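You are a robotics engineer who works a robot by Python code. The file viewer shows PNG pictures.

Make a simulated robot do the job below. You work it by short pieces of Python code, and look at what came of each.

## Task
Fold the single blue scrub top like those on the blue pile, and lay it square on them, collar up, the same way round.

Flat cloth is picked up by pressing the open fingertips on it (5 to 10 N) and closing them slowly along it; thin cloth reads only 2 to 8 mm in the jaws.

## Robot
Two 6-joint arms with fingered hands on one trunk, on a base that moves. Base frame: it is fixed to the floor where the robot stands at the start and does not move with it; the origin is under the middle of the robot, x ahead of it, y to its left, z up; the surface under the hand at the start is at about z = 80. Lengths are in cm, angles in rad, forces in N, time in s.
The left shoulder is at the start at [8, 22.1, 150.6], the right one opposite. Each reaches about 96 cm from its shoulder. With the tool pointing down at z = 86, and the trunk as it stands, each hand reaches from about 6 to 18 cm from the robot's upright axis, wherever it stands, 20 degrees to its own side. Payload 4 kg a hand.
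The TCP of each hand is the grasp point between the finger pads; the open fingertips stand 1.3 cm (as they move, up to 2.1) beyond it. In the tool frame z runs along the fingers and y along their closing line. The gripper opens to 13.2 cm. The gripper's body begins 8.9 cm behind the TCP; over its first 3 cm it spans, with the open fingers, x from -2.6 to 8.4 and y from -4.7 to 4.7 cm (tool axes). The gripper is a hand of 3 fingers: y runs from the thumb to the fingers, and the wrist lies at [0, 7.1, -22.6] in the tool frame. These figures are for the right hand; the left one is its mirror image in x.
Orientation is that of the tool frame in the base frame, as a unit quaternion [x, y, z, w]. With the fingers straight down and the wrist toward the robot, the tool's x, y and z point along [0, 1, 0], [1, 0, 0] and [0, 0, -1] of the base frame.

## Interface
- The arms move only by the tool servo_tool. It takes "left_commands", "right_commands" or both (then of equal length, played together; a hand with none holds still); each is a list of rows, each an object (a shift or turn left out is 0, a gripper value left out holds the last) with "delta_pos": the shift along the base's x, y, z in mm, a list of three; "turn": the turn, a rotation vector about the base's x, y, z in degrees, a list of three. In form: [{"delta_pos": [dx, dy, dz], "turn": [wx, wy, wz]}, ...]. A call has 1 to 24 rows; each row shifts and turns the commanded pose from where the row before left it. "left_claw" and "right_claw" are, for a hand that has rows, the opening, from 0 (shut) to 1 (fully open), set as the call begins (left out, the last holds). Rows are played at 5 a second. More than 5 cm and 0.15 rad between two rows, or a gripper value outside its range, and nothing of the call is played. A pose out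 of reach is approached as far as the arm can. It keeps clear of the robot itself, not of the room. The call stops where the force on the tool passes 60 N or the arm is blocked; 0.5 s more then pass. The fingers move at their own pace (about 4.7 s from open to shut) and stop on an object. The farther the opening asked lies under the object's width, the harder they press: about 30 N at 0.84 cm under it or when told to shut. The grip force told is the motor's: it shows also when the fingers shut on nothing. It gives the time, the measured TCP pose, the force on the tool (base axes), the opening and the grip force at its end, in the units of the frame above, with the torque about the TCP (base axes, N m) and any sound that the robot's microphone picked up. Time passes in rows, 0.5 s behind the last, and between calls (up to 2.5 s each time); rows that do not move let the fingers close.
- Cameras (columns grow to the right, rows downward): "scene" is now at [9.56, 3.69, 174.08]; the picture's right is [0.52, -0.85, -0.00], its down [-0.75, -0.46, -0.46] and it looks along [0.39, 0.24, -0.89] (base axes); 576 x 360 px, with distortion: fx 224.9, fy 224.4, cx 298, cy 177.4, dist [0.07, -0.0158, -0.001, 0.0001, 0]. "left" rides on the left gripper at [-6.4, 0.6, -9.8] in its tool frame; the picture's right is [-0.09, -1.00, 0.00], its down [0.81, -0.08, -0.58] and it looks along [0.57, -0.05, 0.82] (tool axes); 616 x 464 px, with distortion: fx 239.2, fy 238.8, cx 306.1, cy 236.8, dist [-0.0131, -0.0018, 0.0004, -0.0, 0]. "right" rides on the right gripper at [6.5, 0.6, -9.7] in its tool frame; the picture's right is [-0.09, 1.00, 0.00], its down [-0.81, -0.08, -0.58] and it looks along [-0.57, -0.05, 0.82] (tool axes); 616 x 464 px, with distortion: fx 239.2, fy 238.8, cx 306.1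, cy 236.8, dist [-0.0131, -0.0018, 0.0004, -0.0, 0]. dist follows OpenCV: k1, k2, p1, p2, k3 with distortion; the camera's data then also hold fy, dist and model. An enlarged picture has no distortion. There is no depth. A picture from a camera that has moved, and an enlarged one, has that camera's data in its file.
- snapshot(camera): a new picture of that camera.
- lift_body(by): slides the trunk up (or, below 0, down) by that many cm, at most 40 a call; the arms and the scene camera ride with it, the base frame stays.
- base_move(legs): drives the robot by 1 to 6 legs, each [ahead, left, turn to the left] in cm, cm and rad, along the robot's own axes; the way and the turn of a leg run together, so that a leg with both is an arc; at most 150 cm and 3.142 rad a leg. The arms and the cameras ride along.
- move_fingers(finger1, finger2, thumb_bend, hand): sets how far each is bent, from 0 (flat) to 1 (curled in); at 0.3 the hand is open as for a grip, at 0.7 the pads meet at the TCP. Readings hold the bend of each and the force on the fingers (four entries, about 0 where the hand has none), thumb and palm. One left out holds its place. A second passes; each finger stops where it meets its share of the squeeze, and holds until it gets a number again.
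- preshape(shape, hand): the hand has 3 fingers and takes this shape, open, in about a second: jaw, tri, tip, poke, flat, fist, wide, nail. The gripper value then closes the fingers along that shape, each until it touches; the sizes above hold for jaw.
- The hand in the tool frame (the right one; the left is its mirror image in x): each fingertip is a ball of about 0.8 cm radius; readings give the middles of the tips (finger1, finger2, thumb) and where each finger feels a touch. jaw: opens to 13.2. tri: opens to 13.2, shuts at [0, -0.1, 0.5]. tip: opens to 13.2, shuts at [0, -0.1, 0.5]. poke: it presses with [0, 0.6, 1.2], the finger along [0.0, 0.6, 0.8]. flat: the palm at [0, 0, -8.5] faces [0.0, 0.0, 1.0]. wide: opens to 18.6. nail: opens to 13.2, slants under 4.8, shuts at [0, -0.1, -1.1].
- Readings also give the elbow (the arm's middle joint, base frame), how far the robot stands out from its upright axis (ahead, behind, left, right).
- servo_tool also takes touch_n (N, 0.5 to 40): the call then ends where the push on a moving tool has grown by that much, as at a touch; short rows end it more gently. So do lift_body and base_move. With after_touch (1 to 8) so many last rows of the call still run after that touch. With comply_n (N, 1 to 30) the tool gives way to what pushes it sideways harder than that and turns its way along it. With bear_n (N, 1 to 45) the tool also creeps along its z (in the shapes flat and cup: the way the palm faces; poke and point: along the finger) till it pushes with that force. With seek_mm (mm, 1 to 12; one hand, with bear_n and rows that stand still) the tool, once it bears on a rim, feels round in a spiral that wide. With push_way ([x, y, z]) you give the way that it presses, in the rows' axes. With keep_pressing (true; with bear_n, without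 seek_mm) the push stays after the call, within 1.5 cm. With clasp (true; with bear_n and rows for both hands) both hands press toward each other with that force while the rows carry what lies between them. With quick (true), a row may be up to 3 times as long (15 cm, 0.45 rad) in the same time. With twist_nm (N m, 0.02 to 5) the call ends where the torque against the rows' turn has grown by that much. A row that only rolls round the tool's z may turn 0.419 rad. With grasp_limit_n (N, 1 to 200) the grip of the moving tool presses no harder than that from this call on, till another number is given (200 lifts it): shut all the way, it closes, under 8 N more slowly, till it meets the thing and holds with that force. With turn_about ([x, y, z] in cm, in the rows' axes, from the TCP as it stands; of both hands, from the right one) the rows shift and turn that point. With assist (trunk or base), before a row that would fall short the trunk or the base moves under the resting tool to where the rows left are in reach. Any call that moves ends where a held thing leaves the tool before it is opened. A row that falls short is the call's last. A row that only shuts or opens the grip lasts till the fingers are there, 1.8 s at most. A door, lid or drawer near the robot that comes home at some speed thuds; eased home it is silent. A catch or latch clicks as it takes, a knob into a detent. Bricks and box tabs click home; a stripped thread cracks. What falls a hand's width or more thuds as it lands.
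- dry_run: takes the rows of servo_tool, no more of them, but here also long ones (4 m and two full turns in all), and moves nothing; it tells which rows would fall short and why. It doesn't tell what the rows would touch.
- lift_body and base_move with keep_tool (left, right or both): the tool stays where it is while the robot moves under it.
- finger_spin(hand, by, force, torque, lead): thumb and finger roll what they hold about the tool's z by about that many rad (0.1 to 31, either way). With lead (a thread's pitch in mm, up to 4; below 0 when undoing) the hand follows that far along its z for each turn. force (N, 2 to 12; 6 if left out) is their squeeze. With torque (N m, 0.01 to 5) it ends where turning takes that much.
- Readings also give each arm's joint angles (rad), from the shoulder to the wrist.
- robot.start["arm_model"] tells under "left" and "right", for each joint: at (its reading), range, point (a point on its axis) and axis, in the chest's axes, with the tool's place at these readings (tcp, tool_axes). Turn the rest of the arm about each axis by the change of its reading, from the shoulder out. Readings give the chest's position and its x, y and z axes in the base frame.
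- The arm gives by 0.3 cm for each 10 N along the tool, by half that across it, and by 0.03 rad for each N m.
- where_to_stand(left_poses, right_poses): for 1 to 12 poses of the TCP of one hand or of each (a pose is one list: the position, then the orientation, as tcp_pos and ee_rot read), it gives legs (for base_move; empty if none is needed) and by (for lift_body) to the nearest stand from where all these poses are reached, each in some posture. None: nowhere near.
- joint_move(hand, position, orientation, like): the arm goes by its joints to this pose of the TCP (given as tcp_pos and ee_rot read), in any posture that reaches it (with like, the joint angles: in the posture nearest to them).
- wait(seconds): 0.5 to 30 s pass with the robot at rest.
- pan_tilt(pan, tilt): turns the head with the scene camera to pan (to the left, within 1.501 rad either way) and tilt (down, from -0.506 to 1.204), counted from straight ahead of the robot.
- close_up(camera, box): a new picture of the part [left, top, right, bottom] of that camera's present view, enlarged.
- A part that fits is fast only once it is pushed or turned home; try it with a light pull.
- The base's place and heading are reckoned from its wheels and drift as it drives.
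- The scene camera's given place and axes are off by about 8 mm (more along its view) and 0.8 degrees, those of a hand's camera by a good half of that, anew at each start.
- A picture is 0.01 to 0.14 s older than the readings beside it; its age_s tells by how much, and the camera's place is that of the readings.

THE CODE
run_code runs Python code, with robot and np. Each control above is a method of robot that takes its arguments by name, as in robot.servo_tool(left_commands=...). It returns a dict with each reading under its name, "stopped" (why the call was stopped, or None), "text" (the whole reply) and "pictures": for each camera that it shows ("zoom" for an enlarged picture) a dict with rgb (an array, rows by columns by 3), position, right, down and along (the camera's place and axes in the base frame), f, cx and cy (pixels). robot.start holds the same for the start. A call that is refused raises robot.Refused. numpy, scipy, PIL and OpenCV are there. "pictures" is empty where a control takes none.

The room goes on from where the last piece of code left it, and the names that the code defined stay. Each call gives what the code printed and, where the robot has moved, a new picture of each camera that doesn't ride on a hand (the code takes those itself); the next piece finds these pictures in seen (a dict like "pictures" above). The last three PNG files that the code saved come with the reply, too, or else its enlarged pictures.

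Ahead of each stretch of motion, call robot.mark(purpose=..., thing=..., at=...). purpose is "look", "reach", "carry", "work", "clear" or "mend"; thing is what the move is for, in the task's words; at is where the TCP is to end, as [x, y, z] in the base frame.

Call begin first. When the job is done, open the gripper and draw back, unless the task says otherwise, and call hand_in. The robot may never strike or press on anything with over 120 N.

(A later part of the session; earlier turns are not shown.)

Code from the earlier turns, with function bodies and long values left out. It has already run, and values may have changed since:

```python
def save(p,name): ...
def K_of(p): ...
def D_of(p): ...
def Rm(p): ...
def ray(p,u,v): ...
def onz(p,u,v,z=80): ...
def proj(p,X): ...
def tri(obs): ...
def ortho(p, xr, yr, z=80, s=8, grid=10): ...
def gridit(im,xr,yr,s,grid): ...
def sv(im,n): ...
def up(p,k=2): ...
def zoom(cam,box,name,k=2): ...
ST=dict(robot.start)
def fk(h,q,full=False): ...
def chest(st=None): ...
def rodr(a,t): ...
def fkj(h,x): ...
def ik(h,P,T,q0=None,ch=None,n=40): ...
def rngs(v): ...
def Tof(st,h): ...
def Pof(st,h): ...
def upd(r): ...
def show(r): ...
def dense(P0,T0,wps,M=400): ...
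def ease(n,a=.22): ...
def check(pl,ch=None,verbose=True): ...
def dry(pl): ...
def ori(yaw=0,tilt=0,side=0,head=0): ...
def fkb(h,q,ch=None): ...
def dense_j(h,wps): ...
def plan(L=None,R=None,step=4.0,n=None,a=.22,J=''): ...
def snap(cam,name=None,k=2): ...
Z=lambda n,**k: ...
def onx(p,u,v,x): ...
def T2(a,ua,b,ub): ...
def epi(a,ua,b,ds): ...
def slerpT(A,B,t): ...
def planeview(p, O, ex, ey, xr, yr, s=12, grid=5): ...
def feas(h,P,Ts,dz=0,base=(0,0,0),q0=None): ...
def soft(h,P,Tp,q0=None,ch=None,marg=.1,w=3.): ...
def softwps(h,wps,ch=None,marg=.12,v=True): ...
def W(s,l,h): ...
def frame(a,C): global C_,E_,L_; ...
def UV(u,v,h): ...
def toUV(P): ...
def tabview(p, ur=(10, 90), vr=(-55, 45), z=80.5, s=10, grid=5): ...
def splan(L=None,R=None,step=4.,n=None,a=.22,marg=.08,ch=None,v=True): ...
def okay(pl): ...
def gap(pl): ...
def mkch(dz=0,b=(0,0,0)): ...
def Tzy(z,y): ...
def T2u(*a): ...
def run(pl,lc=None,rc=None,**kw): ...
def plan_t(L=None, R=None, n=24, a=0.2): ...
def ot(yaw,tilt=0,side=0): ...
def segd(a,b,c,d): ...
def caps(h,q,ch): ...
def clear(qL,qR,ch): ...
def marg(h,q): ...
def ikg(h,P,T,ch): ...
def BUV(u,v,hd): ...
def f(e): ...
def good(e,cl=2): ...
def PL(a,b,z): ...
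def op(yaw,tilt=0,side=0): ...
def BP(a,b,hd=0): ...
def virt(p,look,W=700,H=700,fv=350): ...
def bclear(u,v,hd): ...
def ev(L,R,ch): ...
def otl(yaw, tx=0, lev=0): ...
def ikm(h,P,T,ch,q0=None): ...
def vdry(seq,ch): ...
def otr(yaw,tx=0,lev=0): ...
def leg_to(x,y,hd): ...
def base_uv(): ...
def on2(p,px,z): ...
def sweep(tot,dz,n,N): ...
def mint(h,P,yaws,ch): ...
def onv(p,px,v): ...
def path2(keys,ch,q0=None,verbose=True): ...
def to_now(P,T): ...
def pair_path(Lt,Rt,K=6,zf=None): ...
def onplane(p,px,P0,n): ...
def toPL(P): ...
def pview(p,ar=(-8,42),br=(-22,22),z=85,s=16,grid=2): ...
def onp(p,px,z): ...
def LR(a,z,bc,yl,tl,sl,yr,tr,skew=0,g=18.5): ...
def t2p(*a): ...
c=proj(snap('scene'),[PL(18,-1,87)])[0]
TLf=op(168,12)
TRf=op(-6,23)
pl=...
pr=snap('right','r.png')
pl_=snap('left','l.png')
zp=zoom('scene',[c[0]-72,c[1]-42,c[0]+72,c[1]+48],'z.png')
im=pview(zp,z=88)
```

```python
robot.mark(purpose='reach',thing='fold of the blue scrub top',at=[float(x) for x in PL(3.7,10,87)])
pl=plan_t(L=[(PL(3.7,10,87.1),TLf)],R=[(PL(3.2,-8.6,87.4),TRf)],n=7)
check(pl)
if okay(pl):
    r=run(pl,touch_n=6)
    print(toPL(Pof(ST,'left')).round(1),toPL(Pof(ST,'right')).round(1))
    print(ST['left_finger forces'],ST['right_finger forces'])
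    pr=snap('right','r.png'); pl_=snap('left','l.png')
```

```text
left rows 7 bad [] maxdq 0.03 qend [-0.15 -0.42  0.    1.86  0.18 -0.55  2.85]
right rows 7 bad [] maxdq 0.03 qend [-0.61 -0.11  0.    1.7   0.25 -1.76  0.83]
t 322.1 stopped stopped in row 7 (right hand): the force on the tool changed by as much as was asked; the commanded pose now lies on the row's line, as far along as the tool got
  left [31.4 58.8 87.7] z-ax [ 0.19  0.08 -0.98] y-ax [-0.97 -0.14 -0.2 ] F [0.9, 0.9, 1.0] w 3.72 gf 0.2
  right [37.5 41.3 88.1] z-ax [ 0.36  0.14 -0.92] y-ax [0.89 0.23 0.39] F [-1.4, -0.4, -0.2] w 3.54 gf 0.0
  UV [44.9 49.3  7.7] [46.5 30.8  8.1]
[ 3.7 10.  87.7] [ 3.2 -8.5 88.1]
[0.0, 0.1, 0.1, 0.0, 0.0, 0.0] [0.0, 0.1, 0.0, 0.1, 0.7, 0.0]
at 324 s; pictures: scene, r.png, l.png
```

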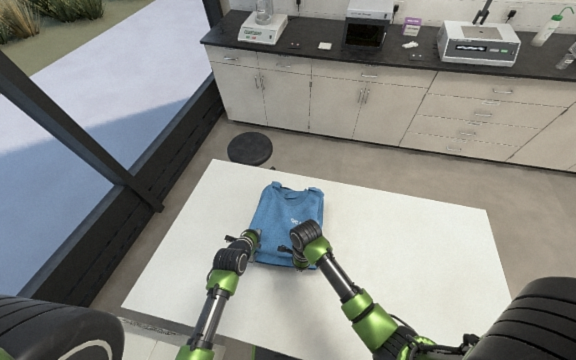

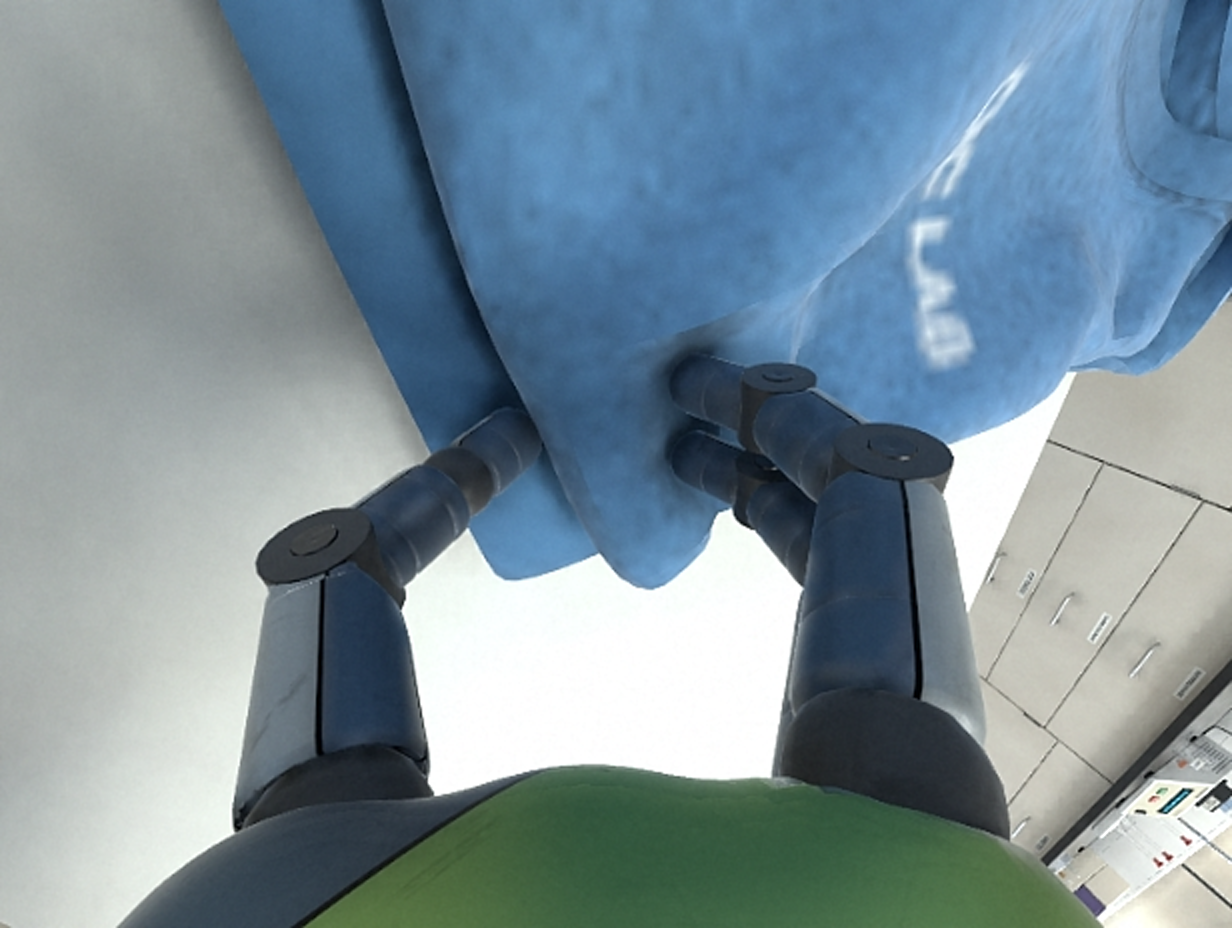

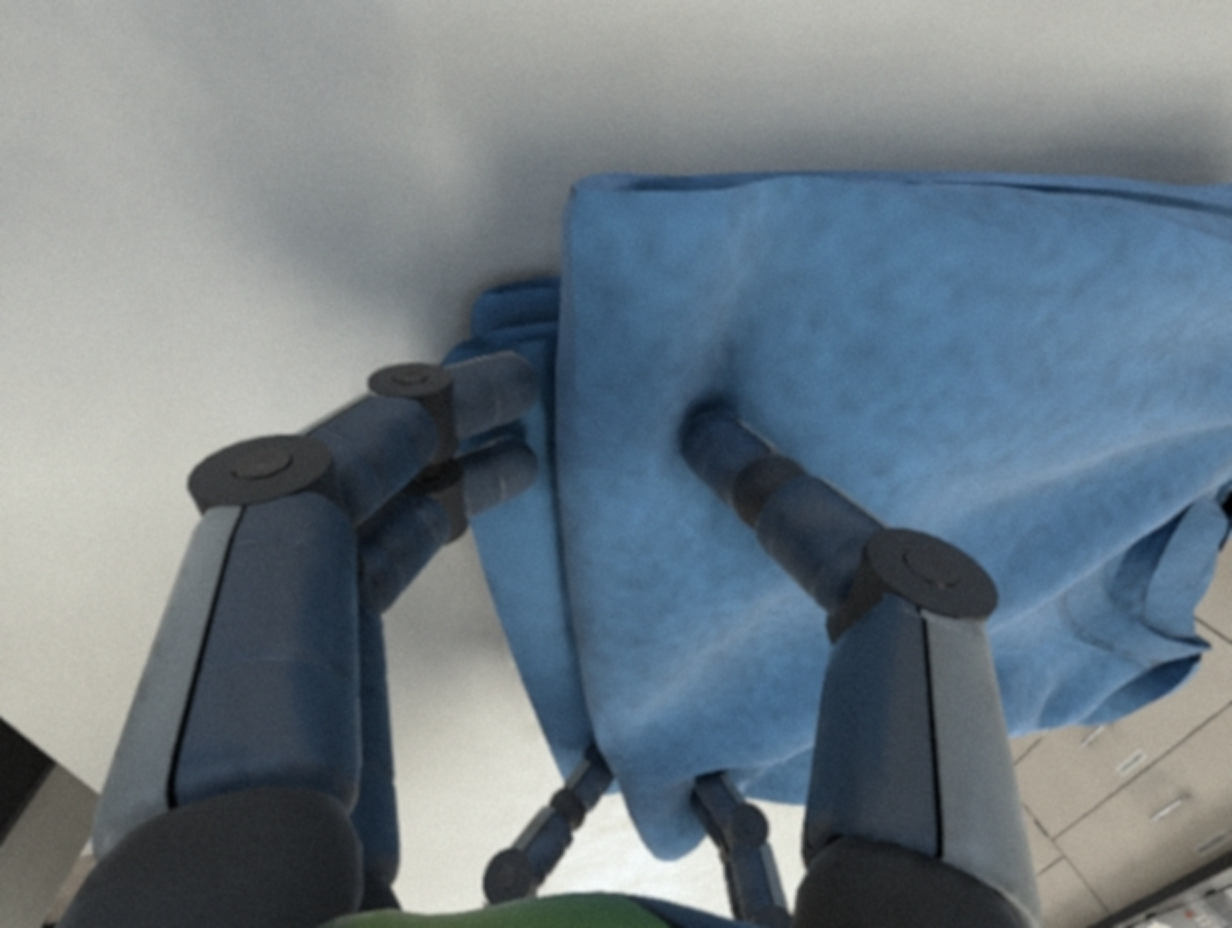

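```python
robot.mark(purpose='work',thing='fold of the blue scrub top',at=[float(x) for x in PL(3.7,10,87.2)])
L=[dict(delta_pos=[0,0,-4]),dict(delta_pos=[0,0,-1.5])]+Z(6)
R=[dict(delta_pos=[0,0,0]),dict(delta_pos=[0,0,-1]),dict(delta_pos=[0,0,-1.5]),dict(delta_pos=[0,0,-1.5])]+Z(4)
r=robot.servo_tool(left_commands=L,right_commands=R,left_claw=0,right_claw=0,grasp_limit_n=15);show(r)
print(toPL(Pof(ST,'left')).round(1),toPL(Pof(ST,'right')).round(1))
print(ST['left_finger forces'],ST['right_finger forces'])
pr=snap('right','r.png'); pl_=snap('left','l.png')
zp=zoom('scene',[c[0]-72,c[1]-42,c[0]+72,c[1]+48],'z.png')
```

```text
t 326.3 stopped None
  left [31.5 58.8 87.5] z-ax [ 0.2   0.08 -0.98] y-ax [-0.97 -0.15 -0.21] F [-0.8, 1.3, 7.2] w 0.86 gf 11.5
  right [37.6 41.3 87.9] z-ax [ 0.36  0.14 -0.92] y-ax [0.89 0.23 0.39] F [-1.3, -0.1, 3.3] w 0.0 gf 15.1
[ 3.8 10.  87.5] [ 3.2 -8.5 87.9]
[0.0, 0.0, 0.0, 0.0, 0.0, 0.0] [0.1, 0.0, 0.0, 0.0, 0.0, 0.0]
at 328 s; pictures: scene, r.png, l.png, z.png
```

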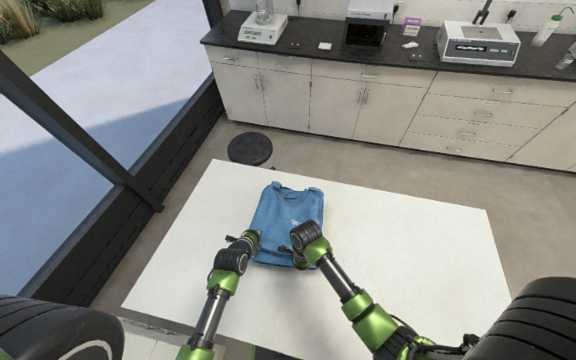

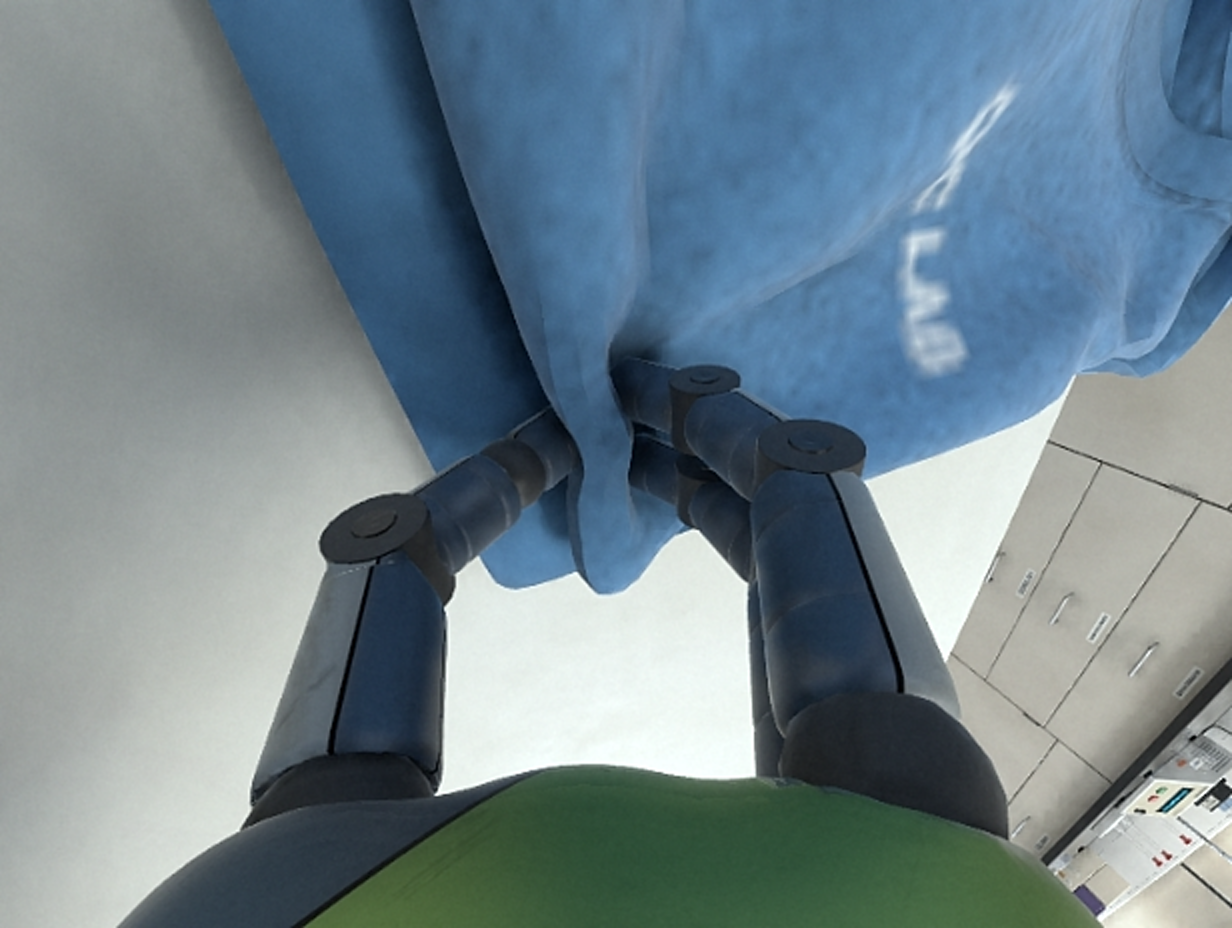

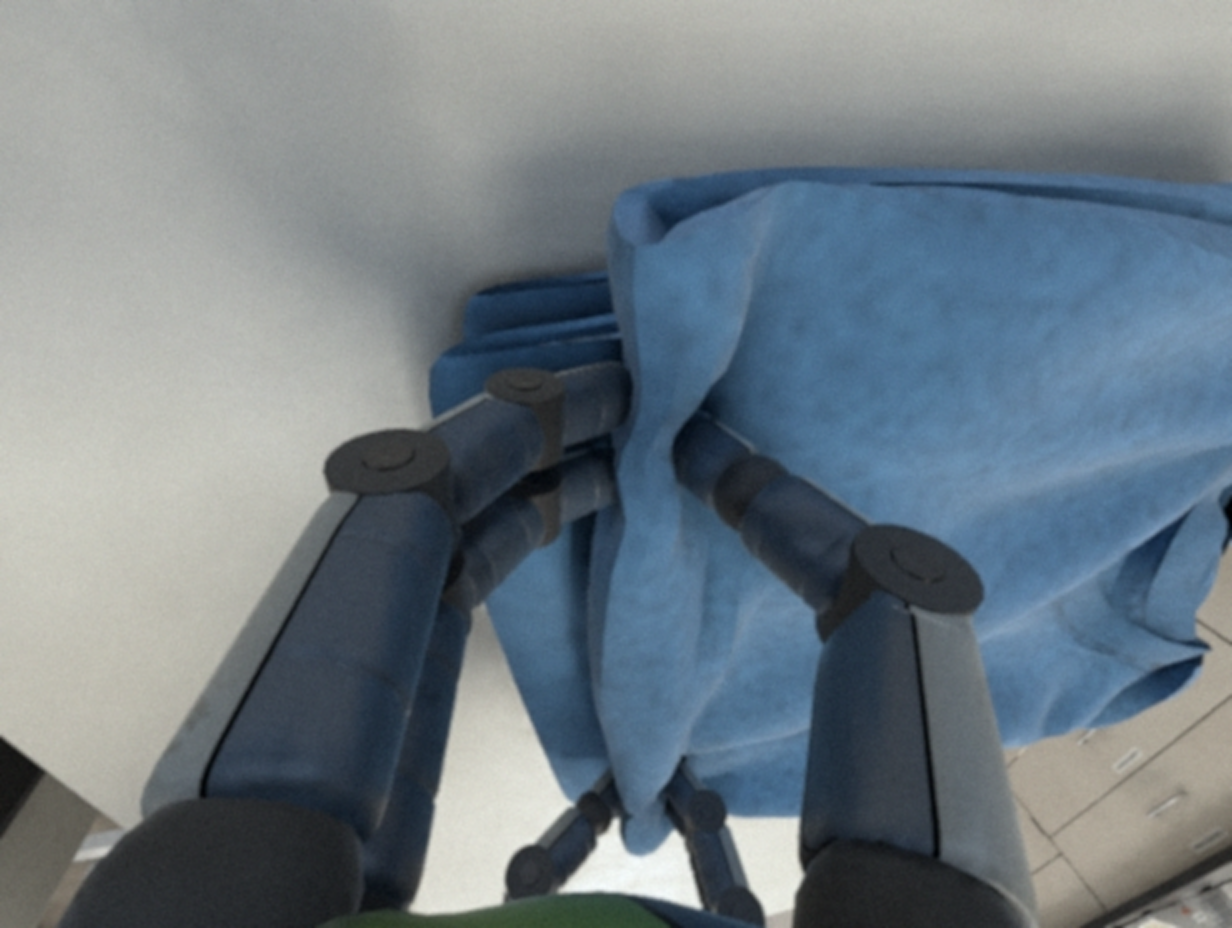

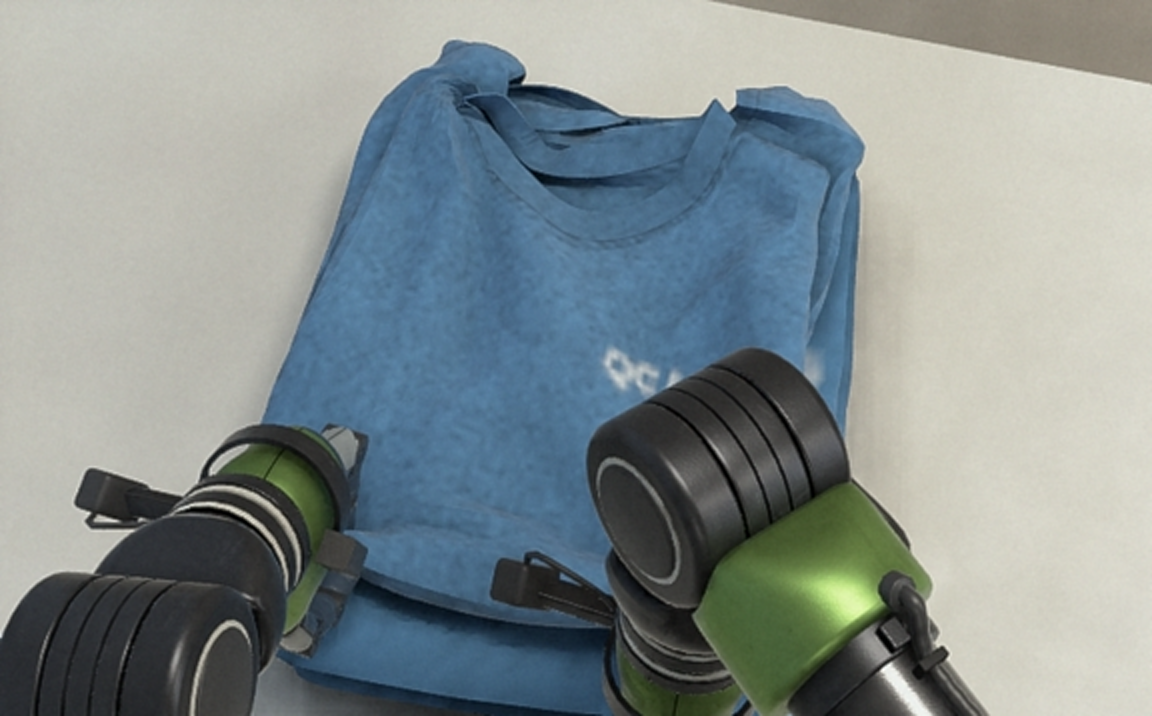

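```python
robot.mark(purpose='carry',thing='folded blue scrub top',at=[float(x) for x in PL(-3,7.7,87.6)])
TL2=op(168,18);TR2=op(-4,25)
pl=plan_t(L=[(PL(2.2,9.0,88.6),TLf),(PL(-1,7.9,88.5),TL2),(PL(-2.9,7.7,87.7),TL2)],R=[(PL(1.8,-9.55,88.9),TRf),(PL(-1,-10.7,88.7),TR2),(PL(-2.6,-10.95,87.9),TR2)],n=12)
check(pl);gap(pl)
if okay(pl):
    r=run(pl)
    print(toPL(Pof(ST,'left')).round(1),toPL(Pof(ST,'right')).round(1))
    pr=snap('right','r.png'); pl_=snap('left','l.png')
    zp=zoom('scene',[c[0]-72,c[1]-42,c[0]+72,c[1]+48],'z.png')
```

```text
left rows 12 bad [(7, np.float64(0.3)), (8, np.float64(0.5)), (9, np.float64(0.6)), (10, np.float64(0.7)), (11, np.float64(0.7)), (12, np.float64(0.8))] maxdq 0.05 qend [-0.27 -0.63  0.    1.94  0.08 -0.31  3.  ]
right rows 12 bad [] maxdq 0.03 qend [-0.71 -0.28  0.    1.86  0.22 -1.73  0.89]
[18.5 18.5 18.5 18.5 18.6 18.6 18.6 18.6 18.6 18.6 18.6 18.6 18.7]
left hand would fall short: row 8 (row 8: joint 6 at its end (1 is at the shoulder); short by 0.9 cm and 0.017 rad; another posture of the arm reaches the last pose; with assist the robot looks for a place from which the rows are in reach)
left fingertips at the last pose, as now bent (base frame): [[25.8, 55.5, 87.0], [26.2, 53.1, 86.8], [28.1, 54.6, 87.7]]
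right fingertips at the last pose, as now bent (base frame): [[33.7, 38.4, 87.5], [34.4, 36.1, 87.5], [32.1, 36.7, 86.7]]
at 328 s; pictures: scene
```

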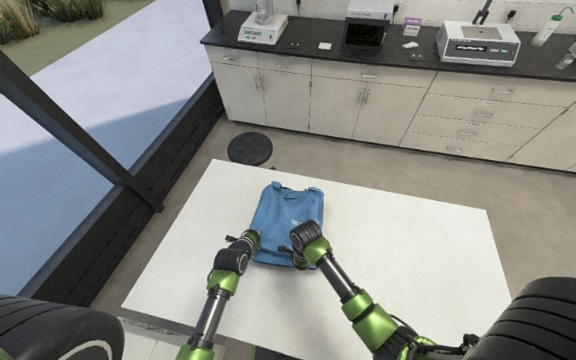

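```python
TL2=op(168,11)
pl=plan_t(L=[(PL(2.2,9.0,88.6),TLf),(PL(-1,7.9,88.5),TL2),(PL(-2.9,7.7,87.7),TL2)],R=[(PL(1.8,-9.55,88.9),TRf),(PL(-1,-10.7,88.7),TR2),(PL(-2.6,-10.95,87.9),TR2)],n=12)
check(pl)
if okay(pl):
    r=run(pl)
    print(toPL(Pof(ST,'left')).round(1),toPL(Pof(ST,'right')).round(1))
    pr=snap('right','r.png'); pl_=snap('left','l.png')
    zp=zoom('scene',[c[0]-72,c[1]-32,c[0]+72,c[1]+58],'z.png')
```

```text
left rows 12 bad [(8, np.float64(0.4)), (9, np.float64(0.5)), (10, np.float64(0.6)), (11, np.float64(0.6)), (12, np.float64(0.7))] maxdq 0.03 qend [-0.26 -0.58  0.    1.97  0.09 -0.5   3.  ]
right rows 12 bad [] maxdq 0.03 qend [-0.71 -0.28  0.    1.86  0.22 -1.73  0.89]
left hand would fall short: row 8 (row 8: joint 6 at its end (1 is at the shoulder); short by 0.8 cm and 0.0 rad; no clear posture reaches the last pose from here; it does with the base 10.0 cm ahead and 0.0 to the left; it does with the tool turned by [0.035, -0.262, -0.017] rad about the base axes; with assist the robot looks for a place from which the rows are in reach)
left fingertips at the last pose, as now bent (base frame): [[25.7, 55.5, 87.0], [26.1, 53.1, 86.9], [28.1, 54.6, 87.4]]
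right fingertips at the last pose, as now bent (base frame): [[33.7, 38.4, 87.5], [34.4, 36.1, 87.5], [32.1, 36.7, 86.7]]
at 328 s; pictures: scene
```

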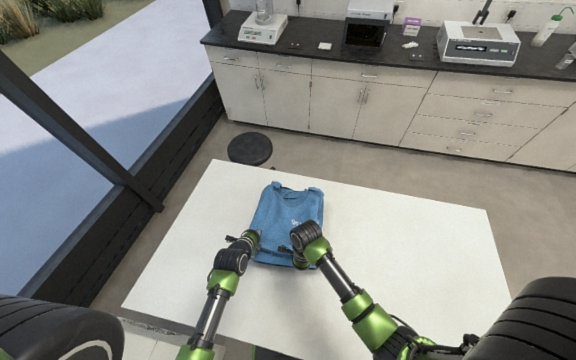

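```python
q0=np.array(ST['left_joint angles'])
for y,t,s in[(168,12,0),(164,12,0),(162,12,0),(160,12,0),(168,12,6),(168,12,-6),(168,16,10),(168,16,-10),(164,16,6),(164,16,-6)]:
    q,E=ik('left',PL(-2.9,7.7,87.7),op(y,t,s),q0=q0);print(y,t,s,q.round(2),round(E,2),op(y,t,s)[:,2].round(2))
```

```text
168 12 0 [-0.26 -0.59  0.    1.97  0.09 -0.48  3.  ] 0.68 [ 0.19  0.07 -0.98]
164 12 0 [-0.29 -0.59  0.    1.97  0.07 -0.48  2.99] 0.0 [ 0.19  0.07 -0.98]
162 12 0 [-0.27 -0.59  0.    1.97  0.14 -0.49  2.89] 0.0 [ 0.19  0.07 -0.98]
160 12 0 [-0.26 -0.59  0.    1.97  0.21 -0.5   2.79] 0.01 [ 0.19  0.07 -0.98]
168 12 6 [-0.28 -0.58  0.    1.97  0.02 -0.5   3.  ] 1.88 [ 0.16  0.17 -0.97]
168 12 -6 [-0.18 -0.59  0.    1.96  0.3  -0.47  2.85] 0.01 [ 0.23 -0.02 -0.97]
168 16 10 [-0.3  -0.6   0.    1.96 -0.04 -0.41  3.  ] 2.69 [ 0.2   0.25 -0.95]
168 16 -10 [-0.1  -0.62  0.    1.94  0.64 -0.4   2.53] 0.01 [ 0.32 -0.06 -0.95]
164 16 6 [-0.33 -0.61  0.    1.96 -0.03 -0.41  3.  ] 1.23 [ 0.22  0.19 -0.96]
164 16 -6 [-0.16 -0.62  0.    1.95  0.51 -0.39  2.57] 0.0 [ 0.29  0.   -0.96]
at 328 s; pictures: none, as the robot has not moved
```

```python
TL2=op(167,15,-5)
pl=plan_t(L=[(PL(2.2,9.0,88.6),op(168,13,-2)),(PL(-1,7.9,88.5),TL2),(PL(-2.9,7.7,87.7),TL2)],R=[(PL(1.8,-9.55,88.9),TRf),(PL(-1,-10.7,88.7),TR2),(PL(-2.6,-10.95,87.9),TR2)],n=12)
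check(pl)
if okay(pl):
    r=run(pl)
    print(toPL(Pof(ST,'left')).round(1),toPL(Pof(ST,'right')).round(1))
    pr=snap('right','r.png'); pl_=snap('left','l.png')
    zp=zoom('scene',[c[0]-72,c[1]-32,c[0]+72,c[1]+58],'z.png')
```

```text
left rows 12 bad [] maxdq 0.03 qend [-0.21 -0.61  0.    1.95  0.29 -0.39  2.84]
right rows 12 bad [] maxdq 0.03 qend [-0.71 -0.28  0.    1.86  0.22 -1.73  0.89]
t 331.3 stopped None
  left [26.1 54.3 87.5] z-ax [ 0.27  0.01 -0.96] y-ax [-0.95 -0.14 -0.27] F [2.4, 1.4, 2.0] w 0.91 gf 15.0
  right [33.  37.  87.8] z-ax [ 0.4   0.15 -0.9 ] y-ax [0.87 0.25 0.43] F [-1.0, 0.6, 2.3] w 0.0 gf 14.9
  UV [38.6 46.2  7.5] [41.  27.7  7.8]
[-2.9  7.7 87.5] [ -2.6 -10.9  87.8]
at 334 s; pictures: scene, r.png, l.png, z.png
```

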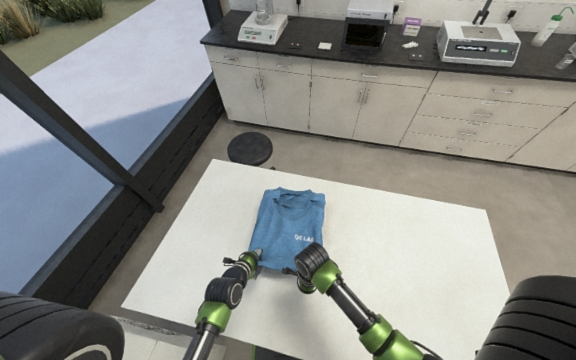

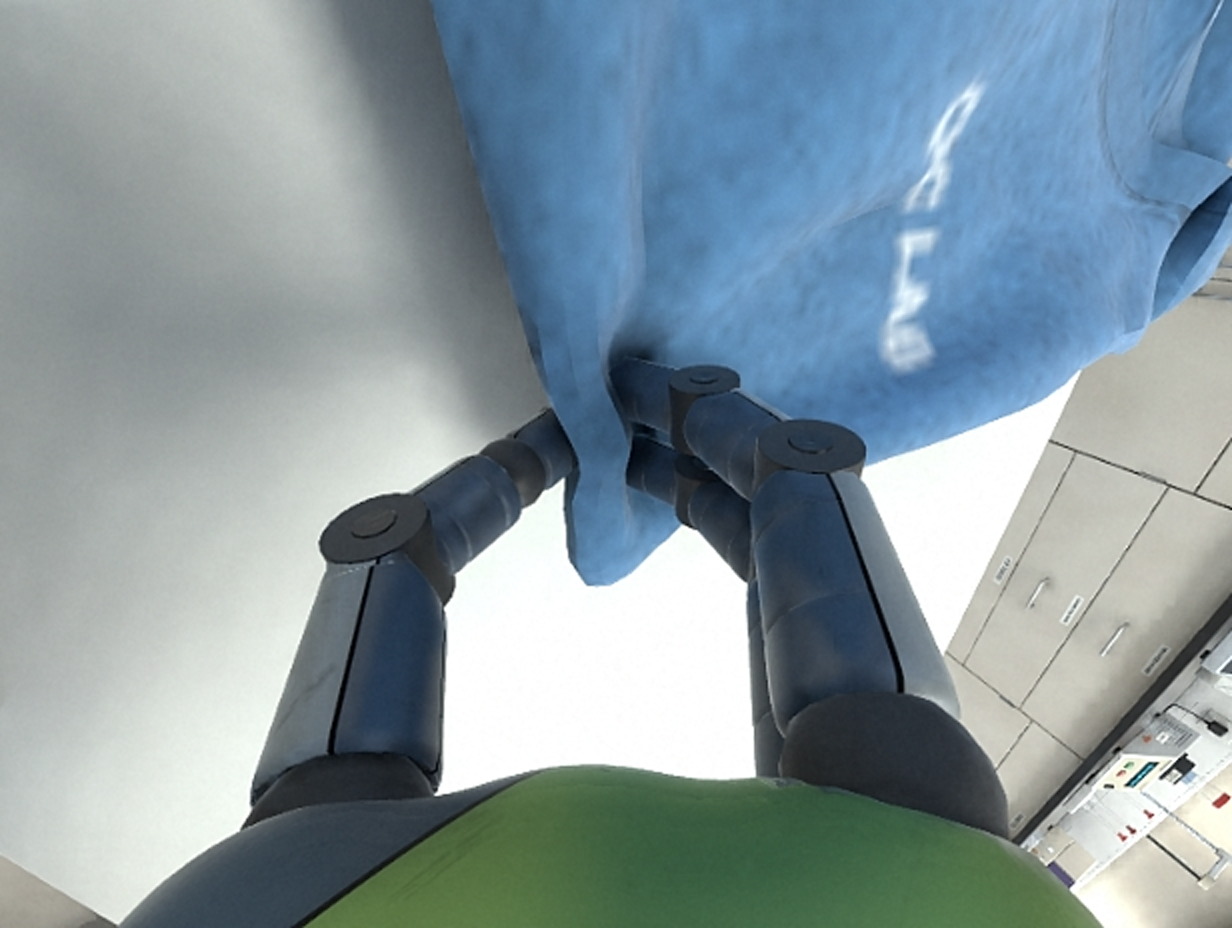

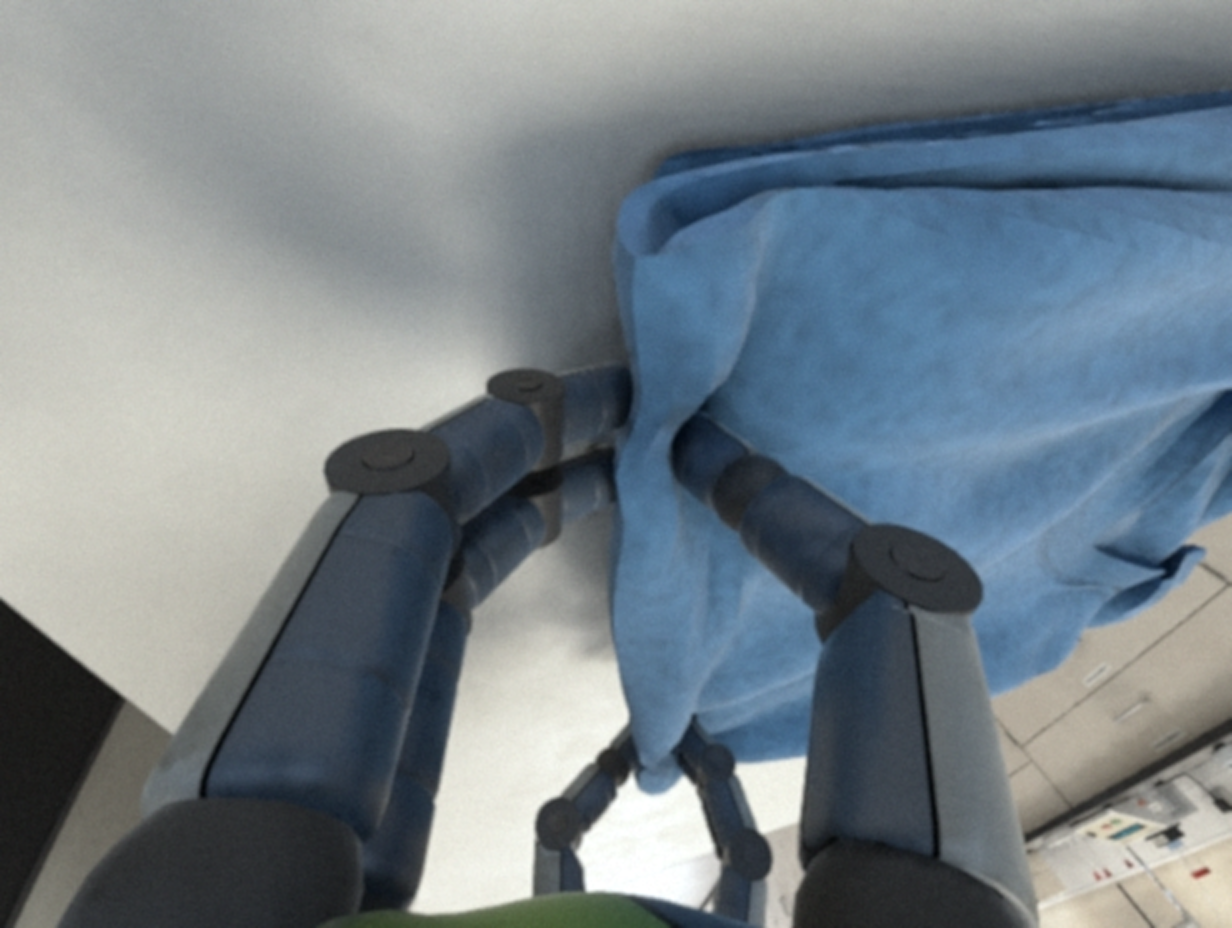

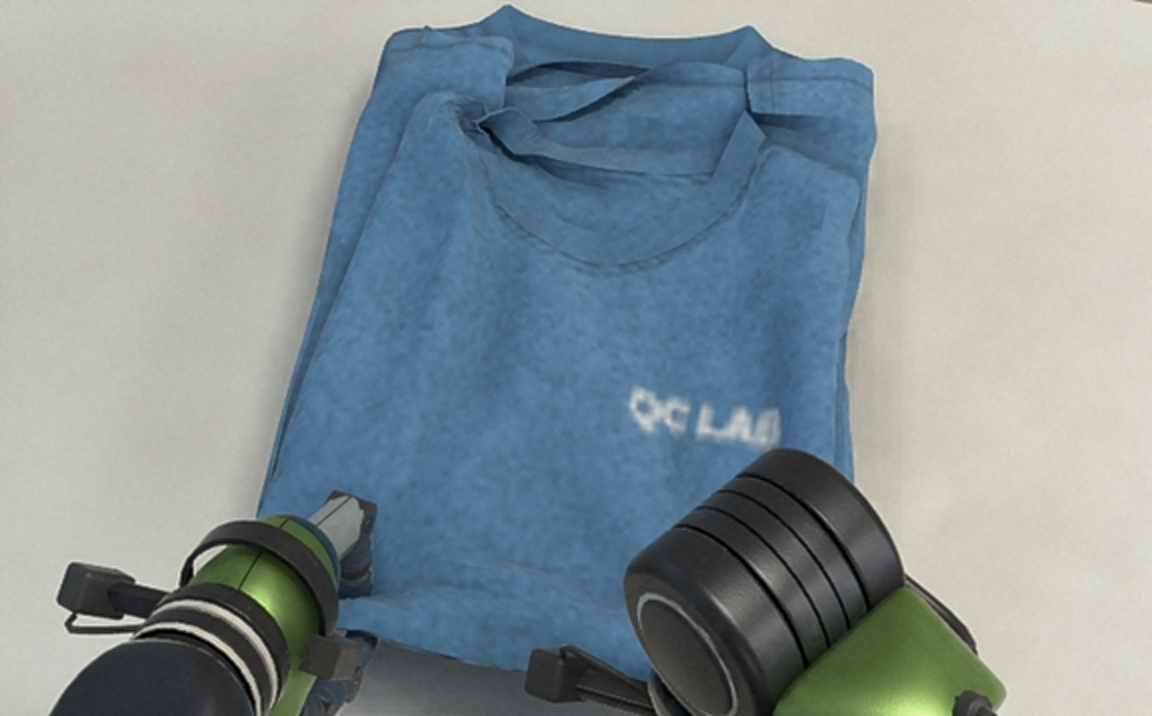

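```python
sv(pview(zp,z=87.5),'p.png')
for n,p in dict(hemL=(400,35),hemL2=(510,40),hemR=(870,70),hemR2=(750,60),shL=(425,97),colL=(485,118),colR=(745,113),shR=(857,183),neck=(610,265),logo=(705,420),pileColL=(507,5),pileColR=(750,28)).items():
    print(n,[tuple(onp(zp,p,z)) for z in(85.5,87,88.5)])
print('colR',t2p(zp,(745,113),pr,(1240,170)),t2p(zp,(745,113),pl_,(1100,547)))
print('logoQ',t2p(zp,(637,400),pr,(972,90)),'B',t2p(zp,(775,430),pr,(912,362)))
print('shR',t2p(zp,(857,183),pr,(1125,352)),t2p(zp,(857,183),pl_,(1060,665)))
```

```text
hemL [(np.float64(31.8), np.float64(11.6)), (np.float64(30.9), np.float64(11.3)), (np.float64(30.0), np.float64(10.9))]
hemL2 [(np.float64(32.1), np.float64(5.1)), (np.float64(31.2), np.float64(4.8)), (np.float64(30.3), np.float64(4.6))]
hemR [(np.float64(32.2), np.float64(-16.2)), (np.float64(31.2), np.float64(-16.1)), (np.float64(30.3), np.float64(-16.0))]
hemR2 [(np.float64(32.1), np.float64(-9.2)), (np.float64(31.2), np.float64(-9.2)), (np.float64(30.3), np.float64(-9.2))]
shL [(np.float64(27.8), np.float64(9.4)), (np.float64(26.9), np.float64(9.1)), (np.float64(26.1), np.float64(8.8))]
colL [(np.float64(26.7), np.float64(5.7)), (np.float64(25.9), np.float64(5.5)), (np.float64(25.1), np.float64(5.2))]
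colR [(np.float64(28.6), np.float64(-9.1)), (np.float64(27.7), np.float64(-9.1)), (np.float64(26.8), np.float64(-9.1))]
shR [(np.float64(24.7), np.float64(-15.7)), (np.float64(23.9), np.float64(-15.6)), (np.float64(23.1), np.float64(-15.5))]
neck [(np.float64(18.3), np.float64(-2.5)), (np.float64(17.7), np.float64(-2.6)), (np.float64(17.0), np.float64(-2.7))]
logo [(np.float64(10.2), np.float64(-8.3)), (np.float64(9.6), np.float64(-8.3)), (np.float64(9.1), np.float64(-8.4))]
pileColL [(np.float64(34.6), np.float64(5.6)), (np.float64(33.6), np.float64(5.4)), (np.float64(32.6), np.float64(5.1))]
pileColR [(np.float64(34.4), np.float64(-9.0)), (np.float64(33.4), np.float64(-9.0)), (np.float64(32.4), np.float64(-9.0))]
colR (array([27.6, -9.3, 87.1]), 0.22) (array([27.5, -9.8, 85.8]), 1.04)
logoQ (array([10.7, -4.8, 86. ]), 0.13) B (array([  9.3, -12.2,  86.9]), 0.31)
shR (array([ 23.5, -15.9,  87.4]), 0.4) (array([ 22.6, -15.5,  89.1]), 0.15)
at 334 s; pictures: p.png
```

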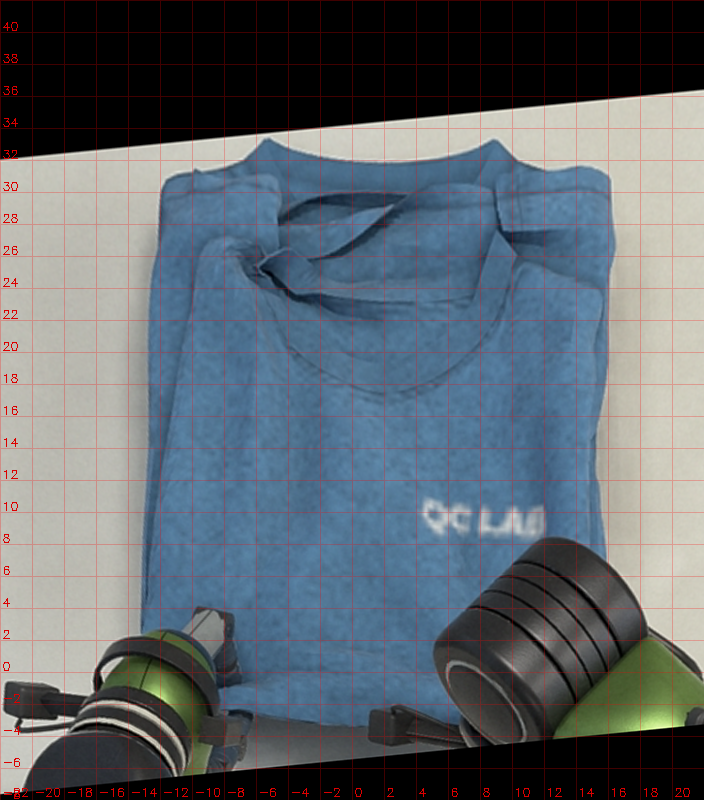

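```python
for h,P,T in[('left',PL(33,11,88.5),op(168,12)),('left',PL(25,8.5,88.5),op(168,12)),('right',PL(32,-11.5,88.5),op(-6,23)),('right',PL(32,-11.5,88.5),op(-6,15)),('right',PL(23,-12,88),op(-6,15)),('right',PL(23,-12,92),op(-6,23))]:
    q,E=ik(h,P,T,q0=np.array(ST[h+'_joint angles']));print(h,q.round(2),round(E,2))
robot.mark(purpose='clear',thing='folded blue scrub top',at=[float(x) for x in PL(-3.6,7.7,88.5)])
d=(PL(-0.7,0,0.7)-PL(0,0,0))*10/6
rows=[dict(delta_pos=[float(x) for x in d]) for _ in range(6)]+Z(1)
r=robot.servo_tool(left_commands=rows,right_commands=rows,left_claw=.27,right_claw=.27);show(r)
robot.mark(purpose='reach',thing='shoulders of the blue scrub top',at=[float(x) for x in PL(24.5,8.3,92)])
pl=plan_t(L=[(PL(-4.2,7.7,91.5),TL2),(PL(0,7.8,94.5),op(168,13,-3)),(PL(16,8.1,94.5),TLf),(PL(24.5,8.3,92),TLf)],R=[(PL(-3.9,-11,91.8),TR2),(PL(0,-11.1,94.6),TR2),(PL(15,-11.8,94.5),op(-6,27)),(PL(22.5,-12,92),op(-6,24))],n=16)
check(pl)
pr=snap('right','r.png'); pl_=snap('left','l.png')
okay(pl)
```

```text
left [-0.1   0.39  0.    1.01  0.27 -0.52  2.74] 0.0
left [-0.16  0.14  0.    1.36  0.15 -0.61  2.89] 0.0
right [-0.24  0.65  0.    0.67  0.16 -1.57  0.41] 0.01
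right [-0.22  0.87  0.    0.25  0.2  -1.52  0.37] 1.41
right [-0.27  0.42  0.    1.04  0.22 -1.84  0.48] 0.01
right [-0.29  0.3   0.    1.33  0.18 -1.88  0.51] 0.0
t 336.0 stopped None
  left [25.3 54.  88. ] z-ax [ 0.27  0.01 -0.96] y-ax [-0.95 -0.14 -0.27] F [0.9, 1.4, -0.5] w 3.56 gf 0.1
  right [32.2 36.7 88.4] z-ax [ 0.4   0.15 -0.91] y-ax [0.87 0.25 0.42] F [-1.8, -0.1, -1.1] w 2.78 gf 1.4
left rows 16 bad [] maxdq 0.11 qend [-0.17  0.11  0.    1.49  0.13 -0.71  2.92]
right rows 16 bad [] maxdq 0.09 qend [-0.3   0.28  0.    1.36  0.18 -1.87  0.52]
at 337 s; pictures: scene, r.png, l.png
```

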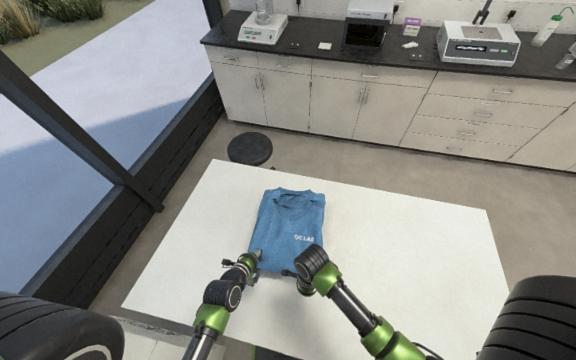

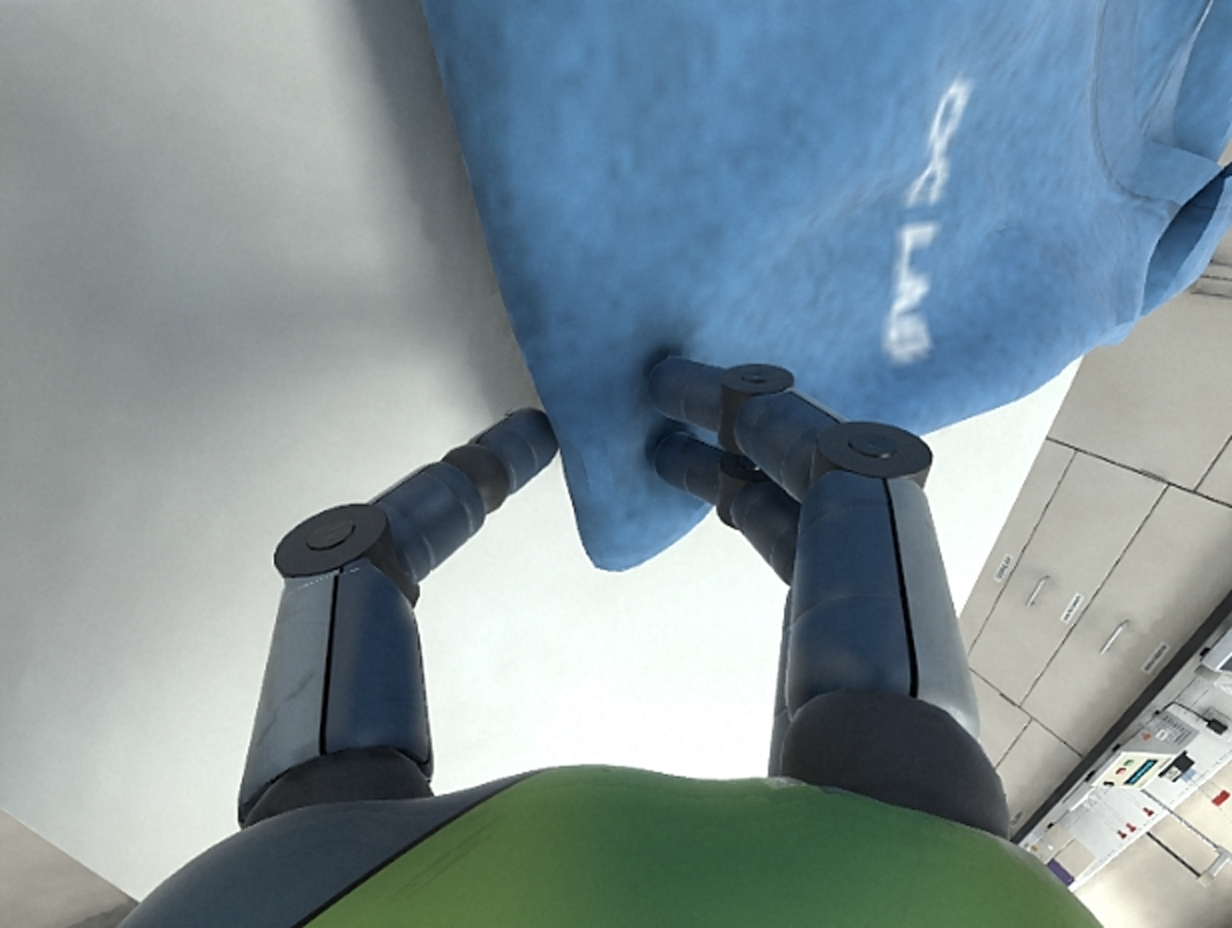

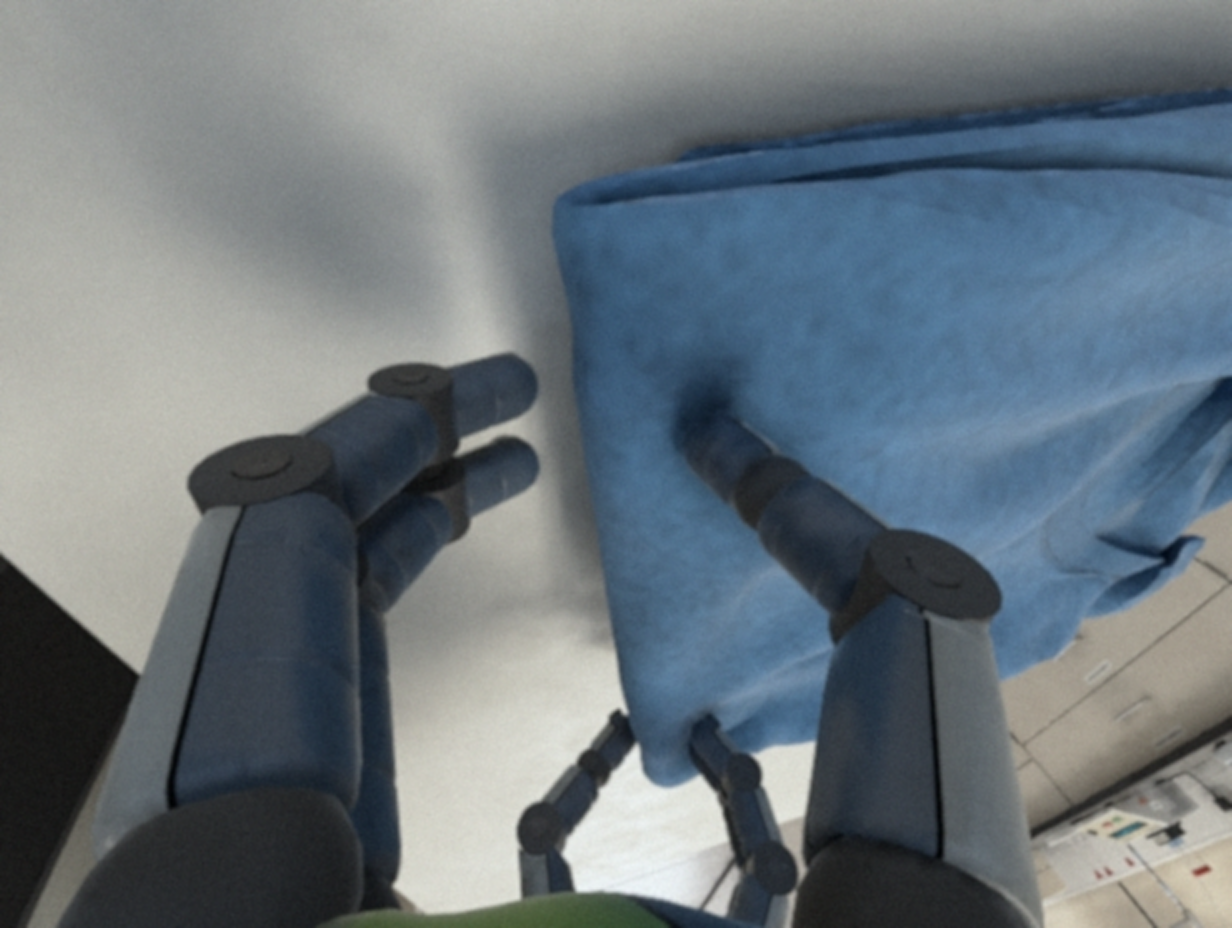

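```python
r=run(pl)
pr=snap('right','r.png'); pl_=snap('left','l.png')
zp=zoom('scene',[c[0]-72,c[1]-37,c[0]+72,c[1]+53],'z.png')
print(toPL(Pof(ST,'left')).round(1),toPL(Pof(ST,'right')).round(1))
```

```text
t 340.8 stopped None
  left [51.5 64.5 92.1] z-ax [ 0.2   0.08 -0.98] y-ax [-0.97 -0.15 -0.21] F [-0.1, 1.3, -0.7] w 3.54 gf 0.0
  right [56.8 44.9 92. ] z-ax [ 0.38  0.15 -0.91] y-ax [0.89 0.23 0.4 ] F [-2.2, -0.1, -1.2] w 3.59 gf 0.1
  UV [65.8 49.9 12.1] [66.1 29.6 12. ]
[24.5  8.3 92.1] [ 22.6 -12.   92. ]
at 341 s; pictures: scene, r.png, l.png, z.png
```

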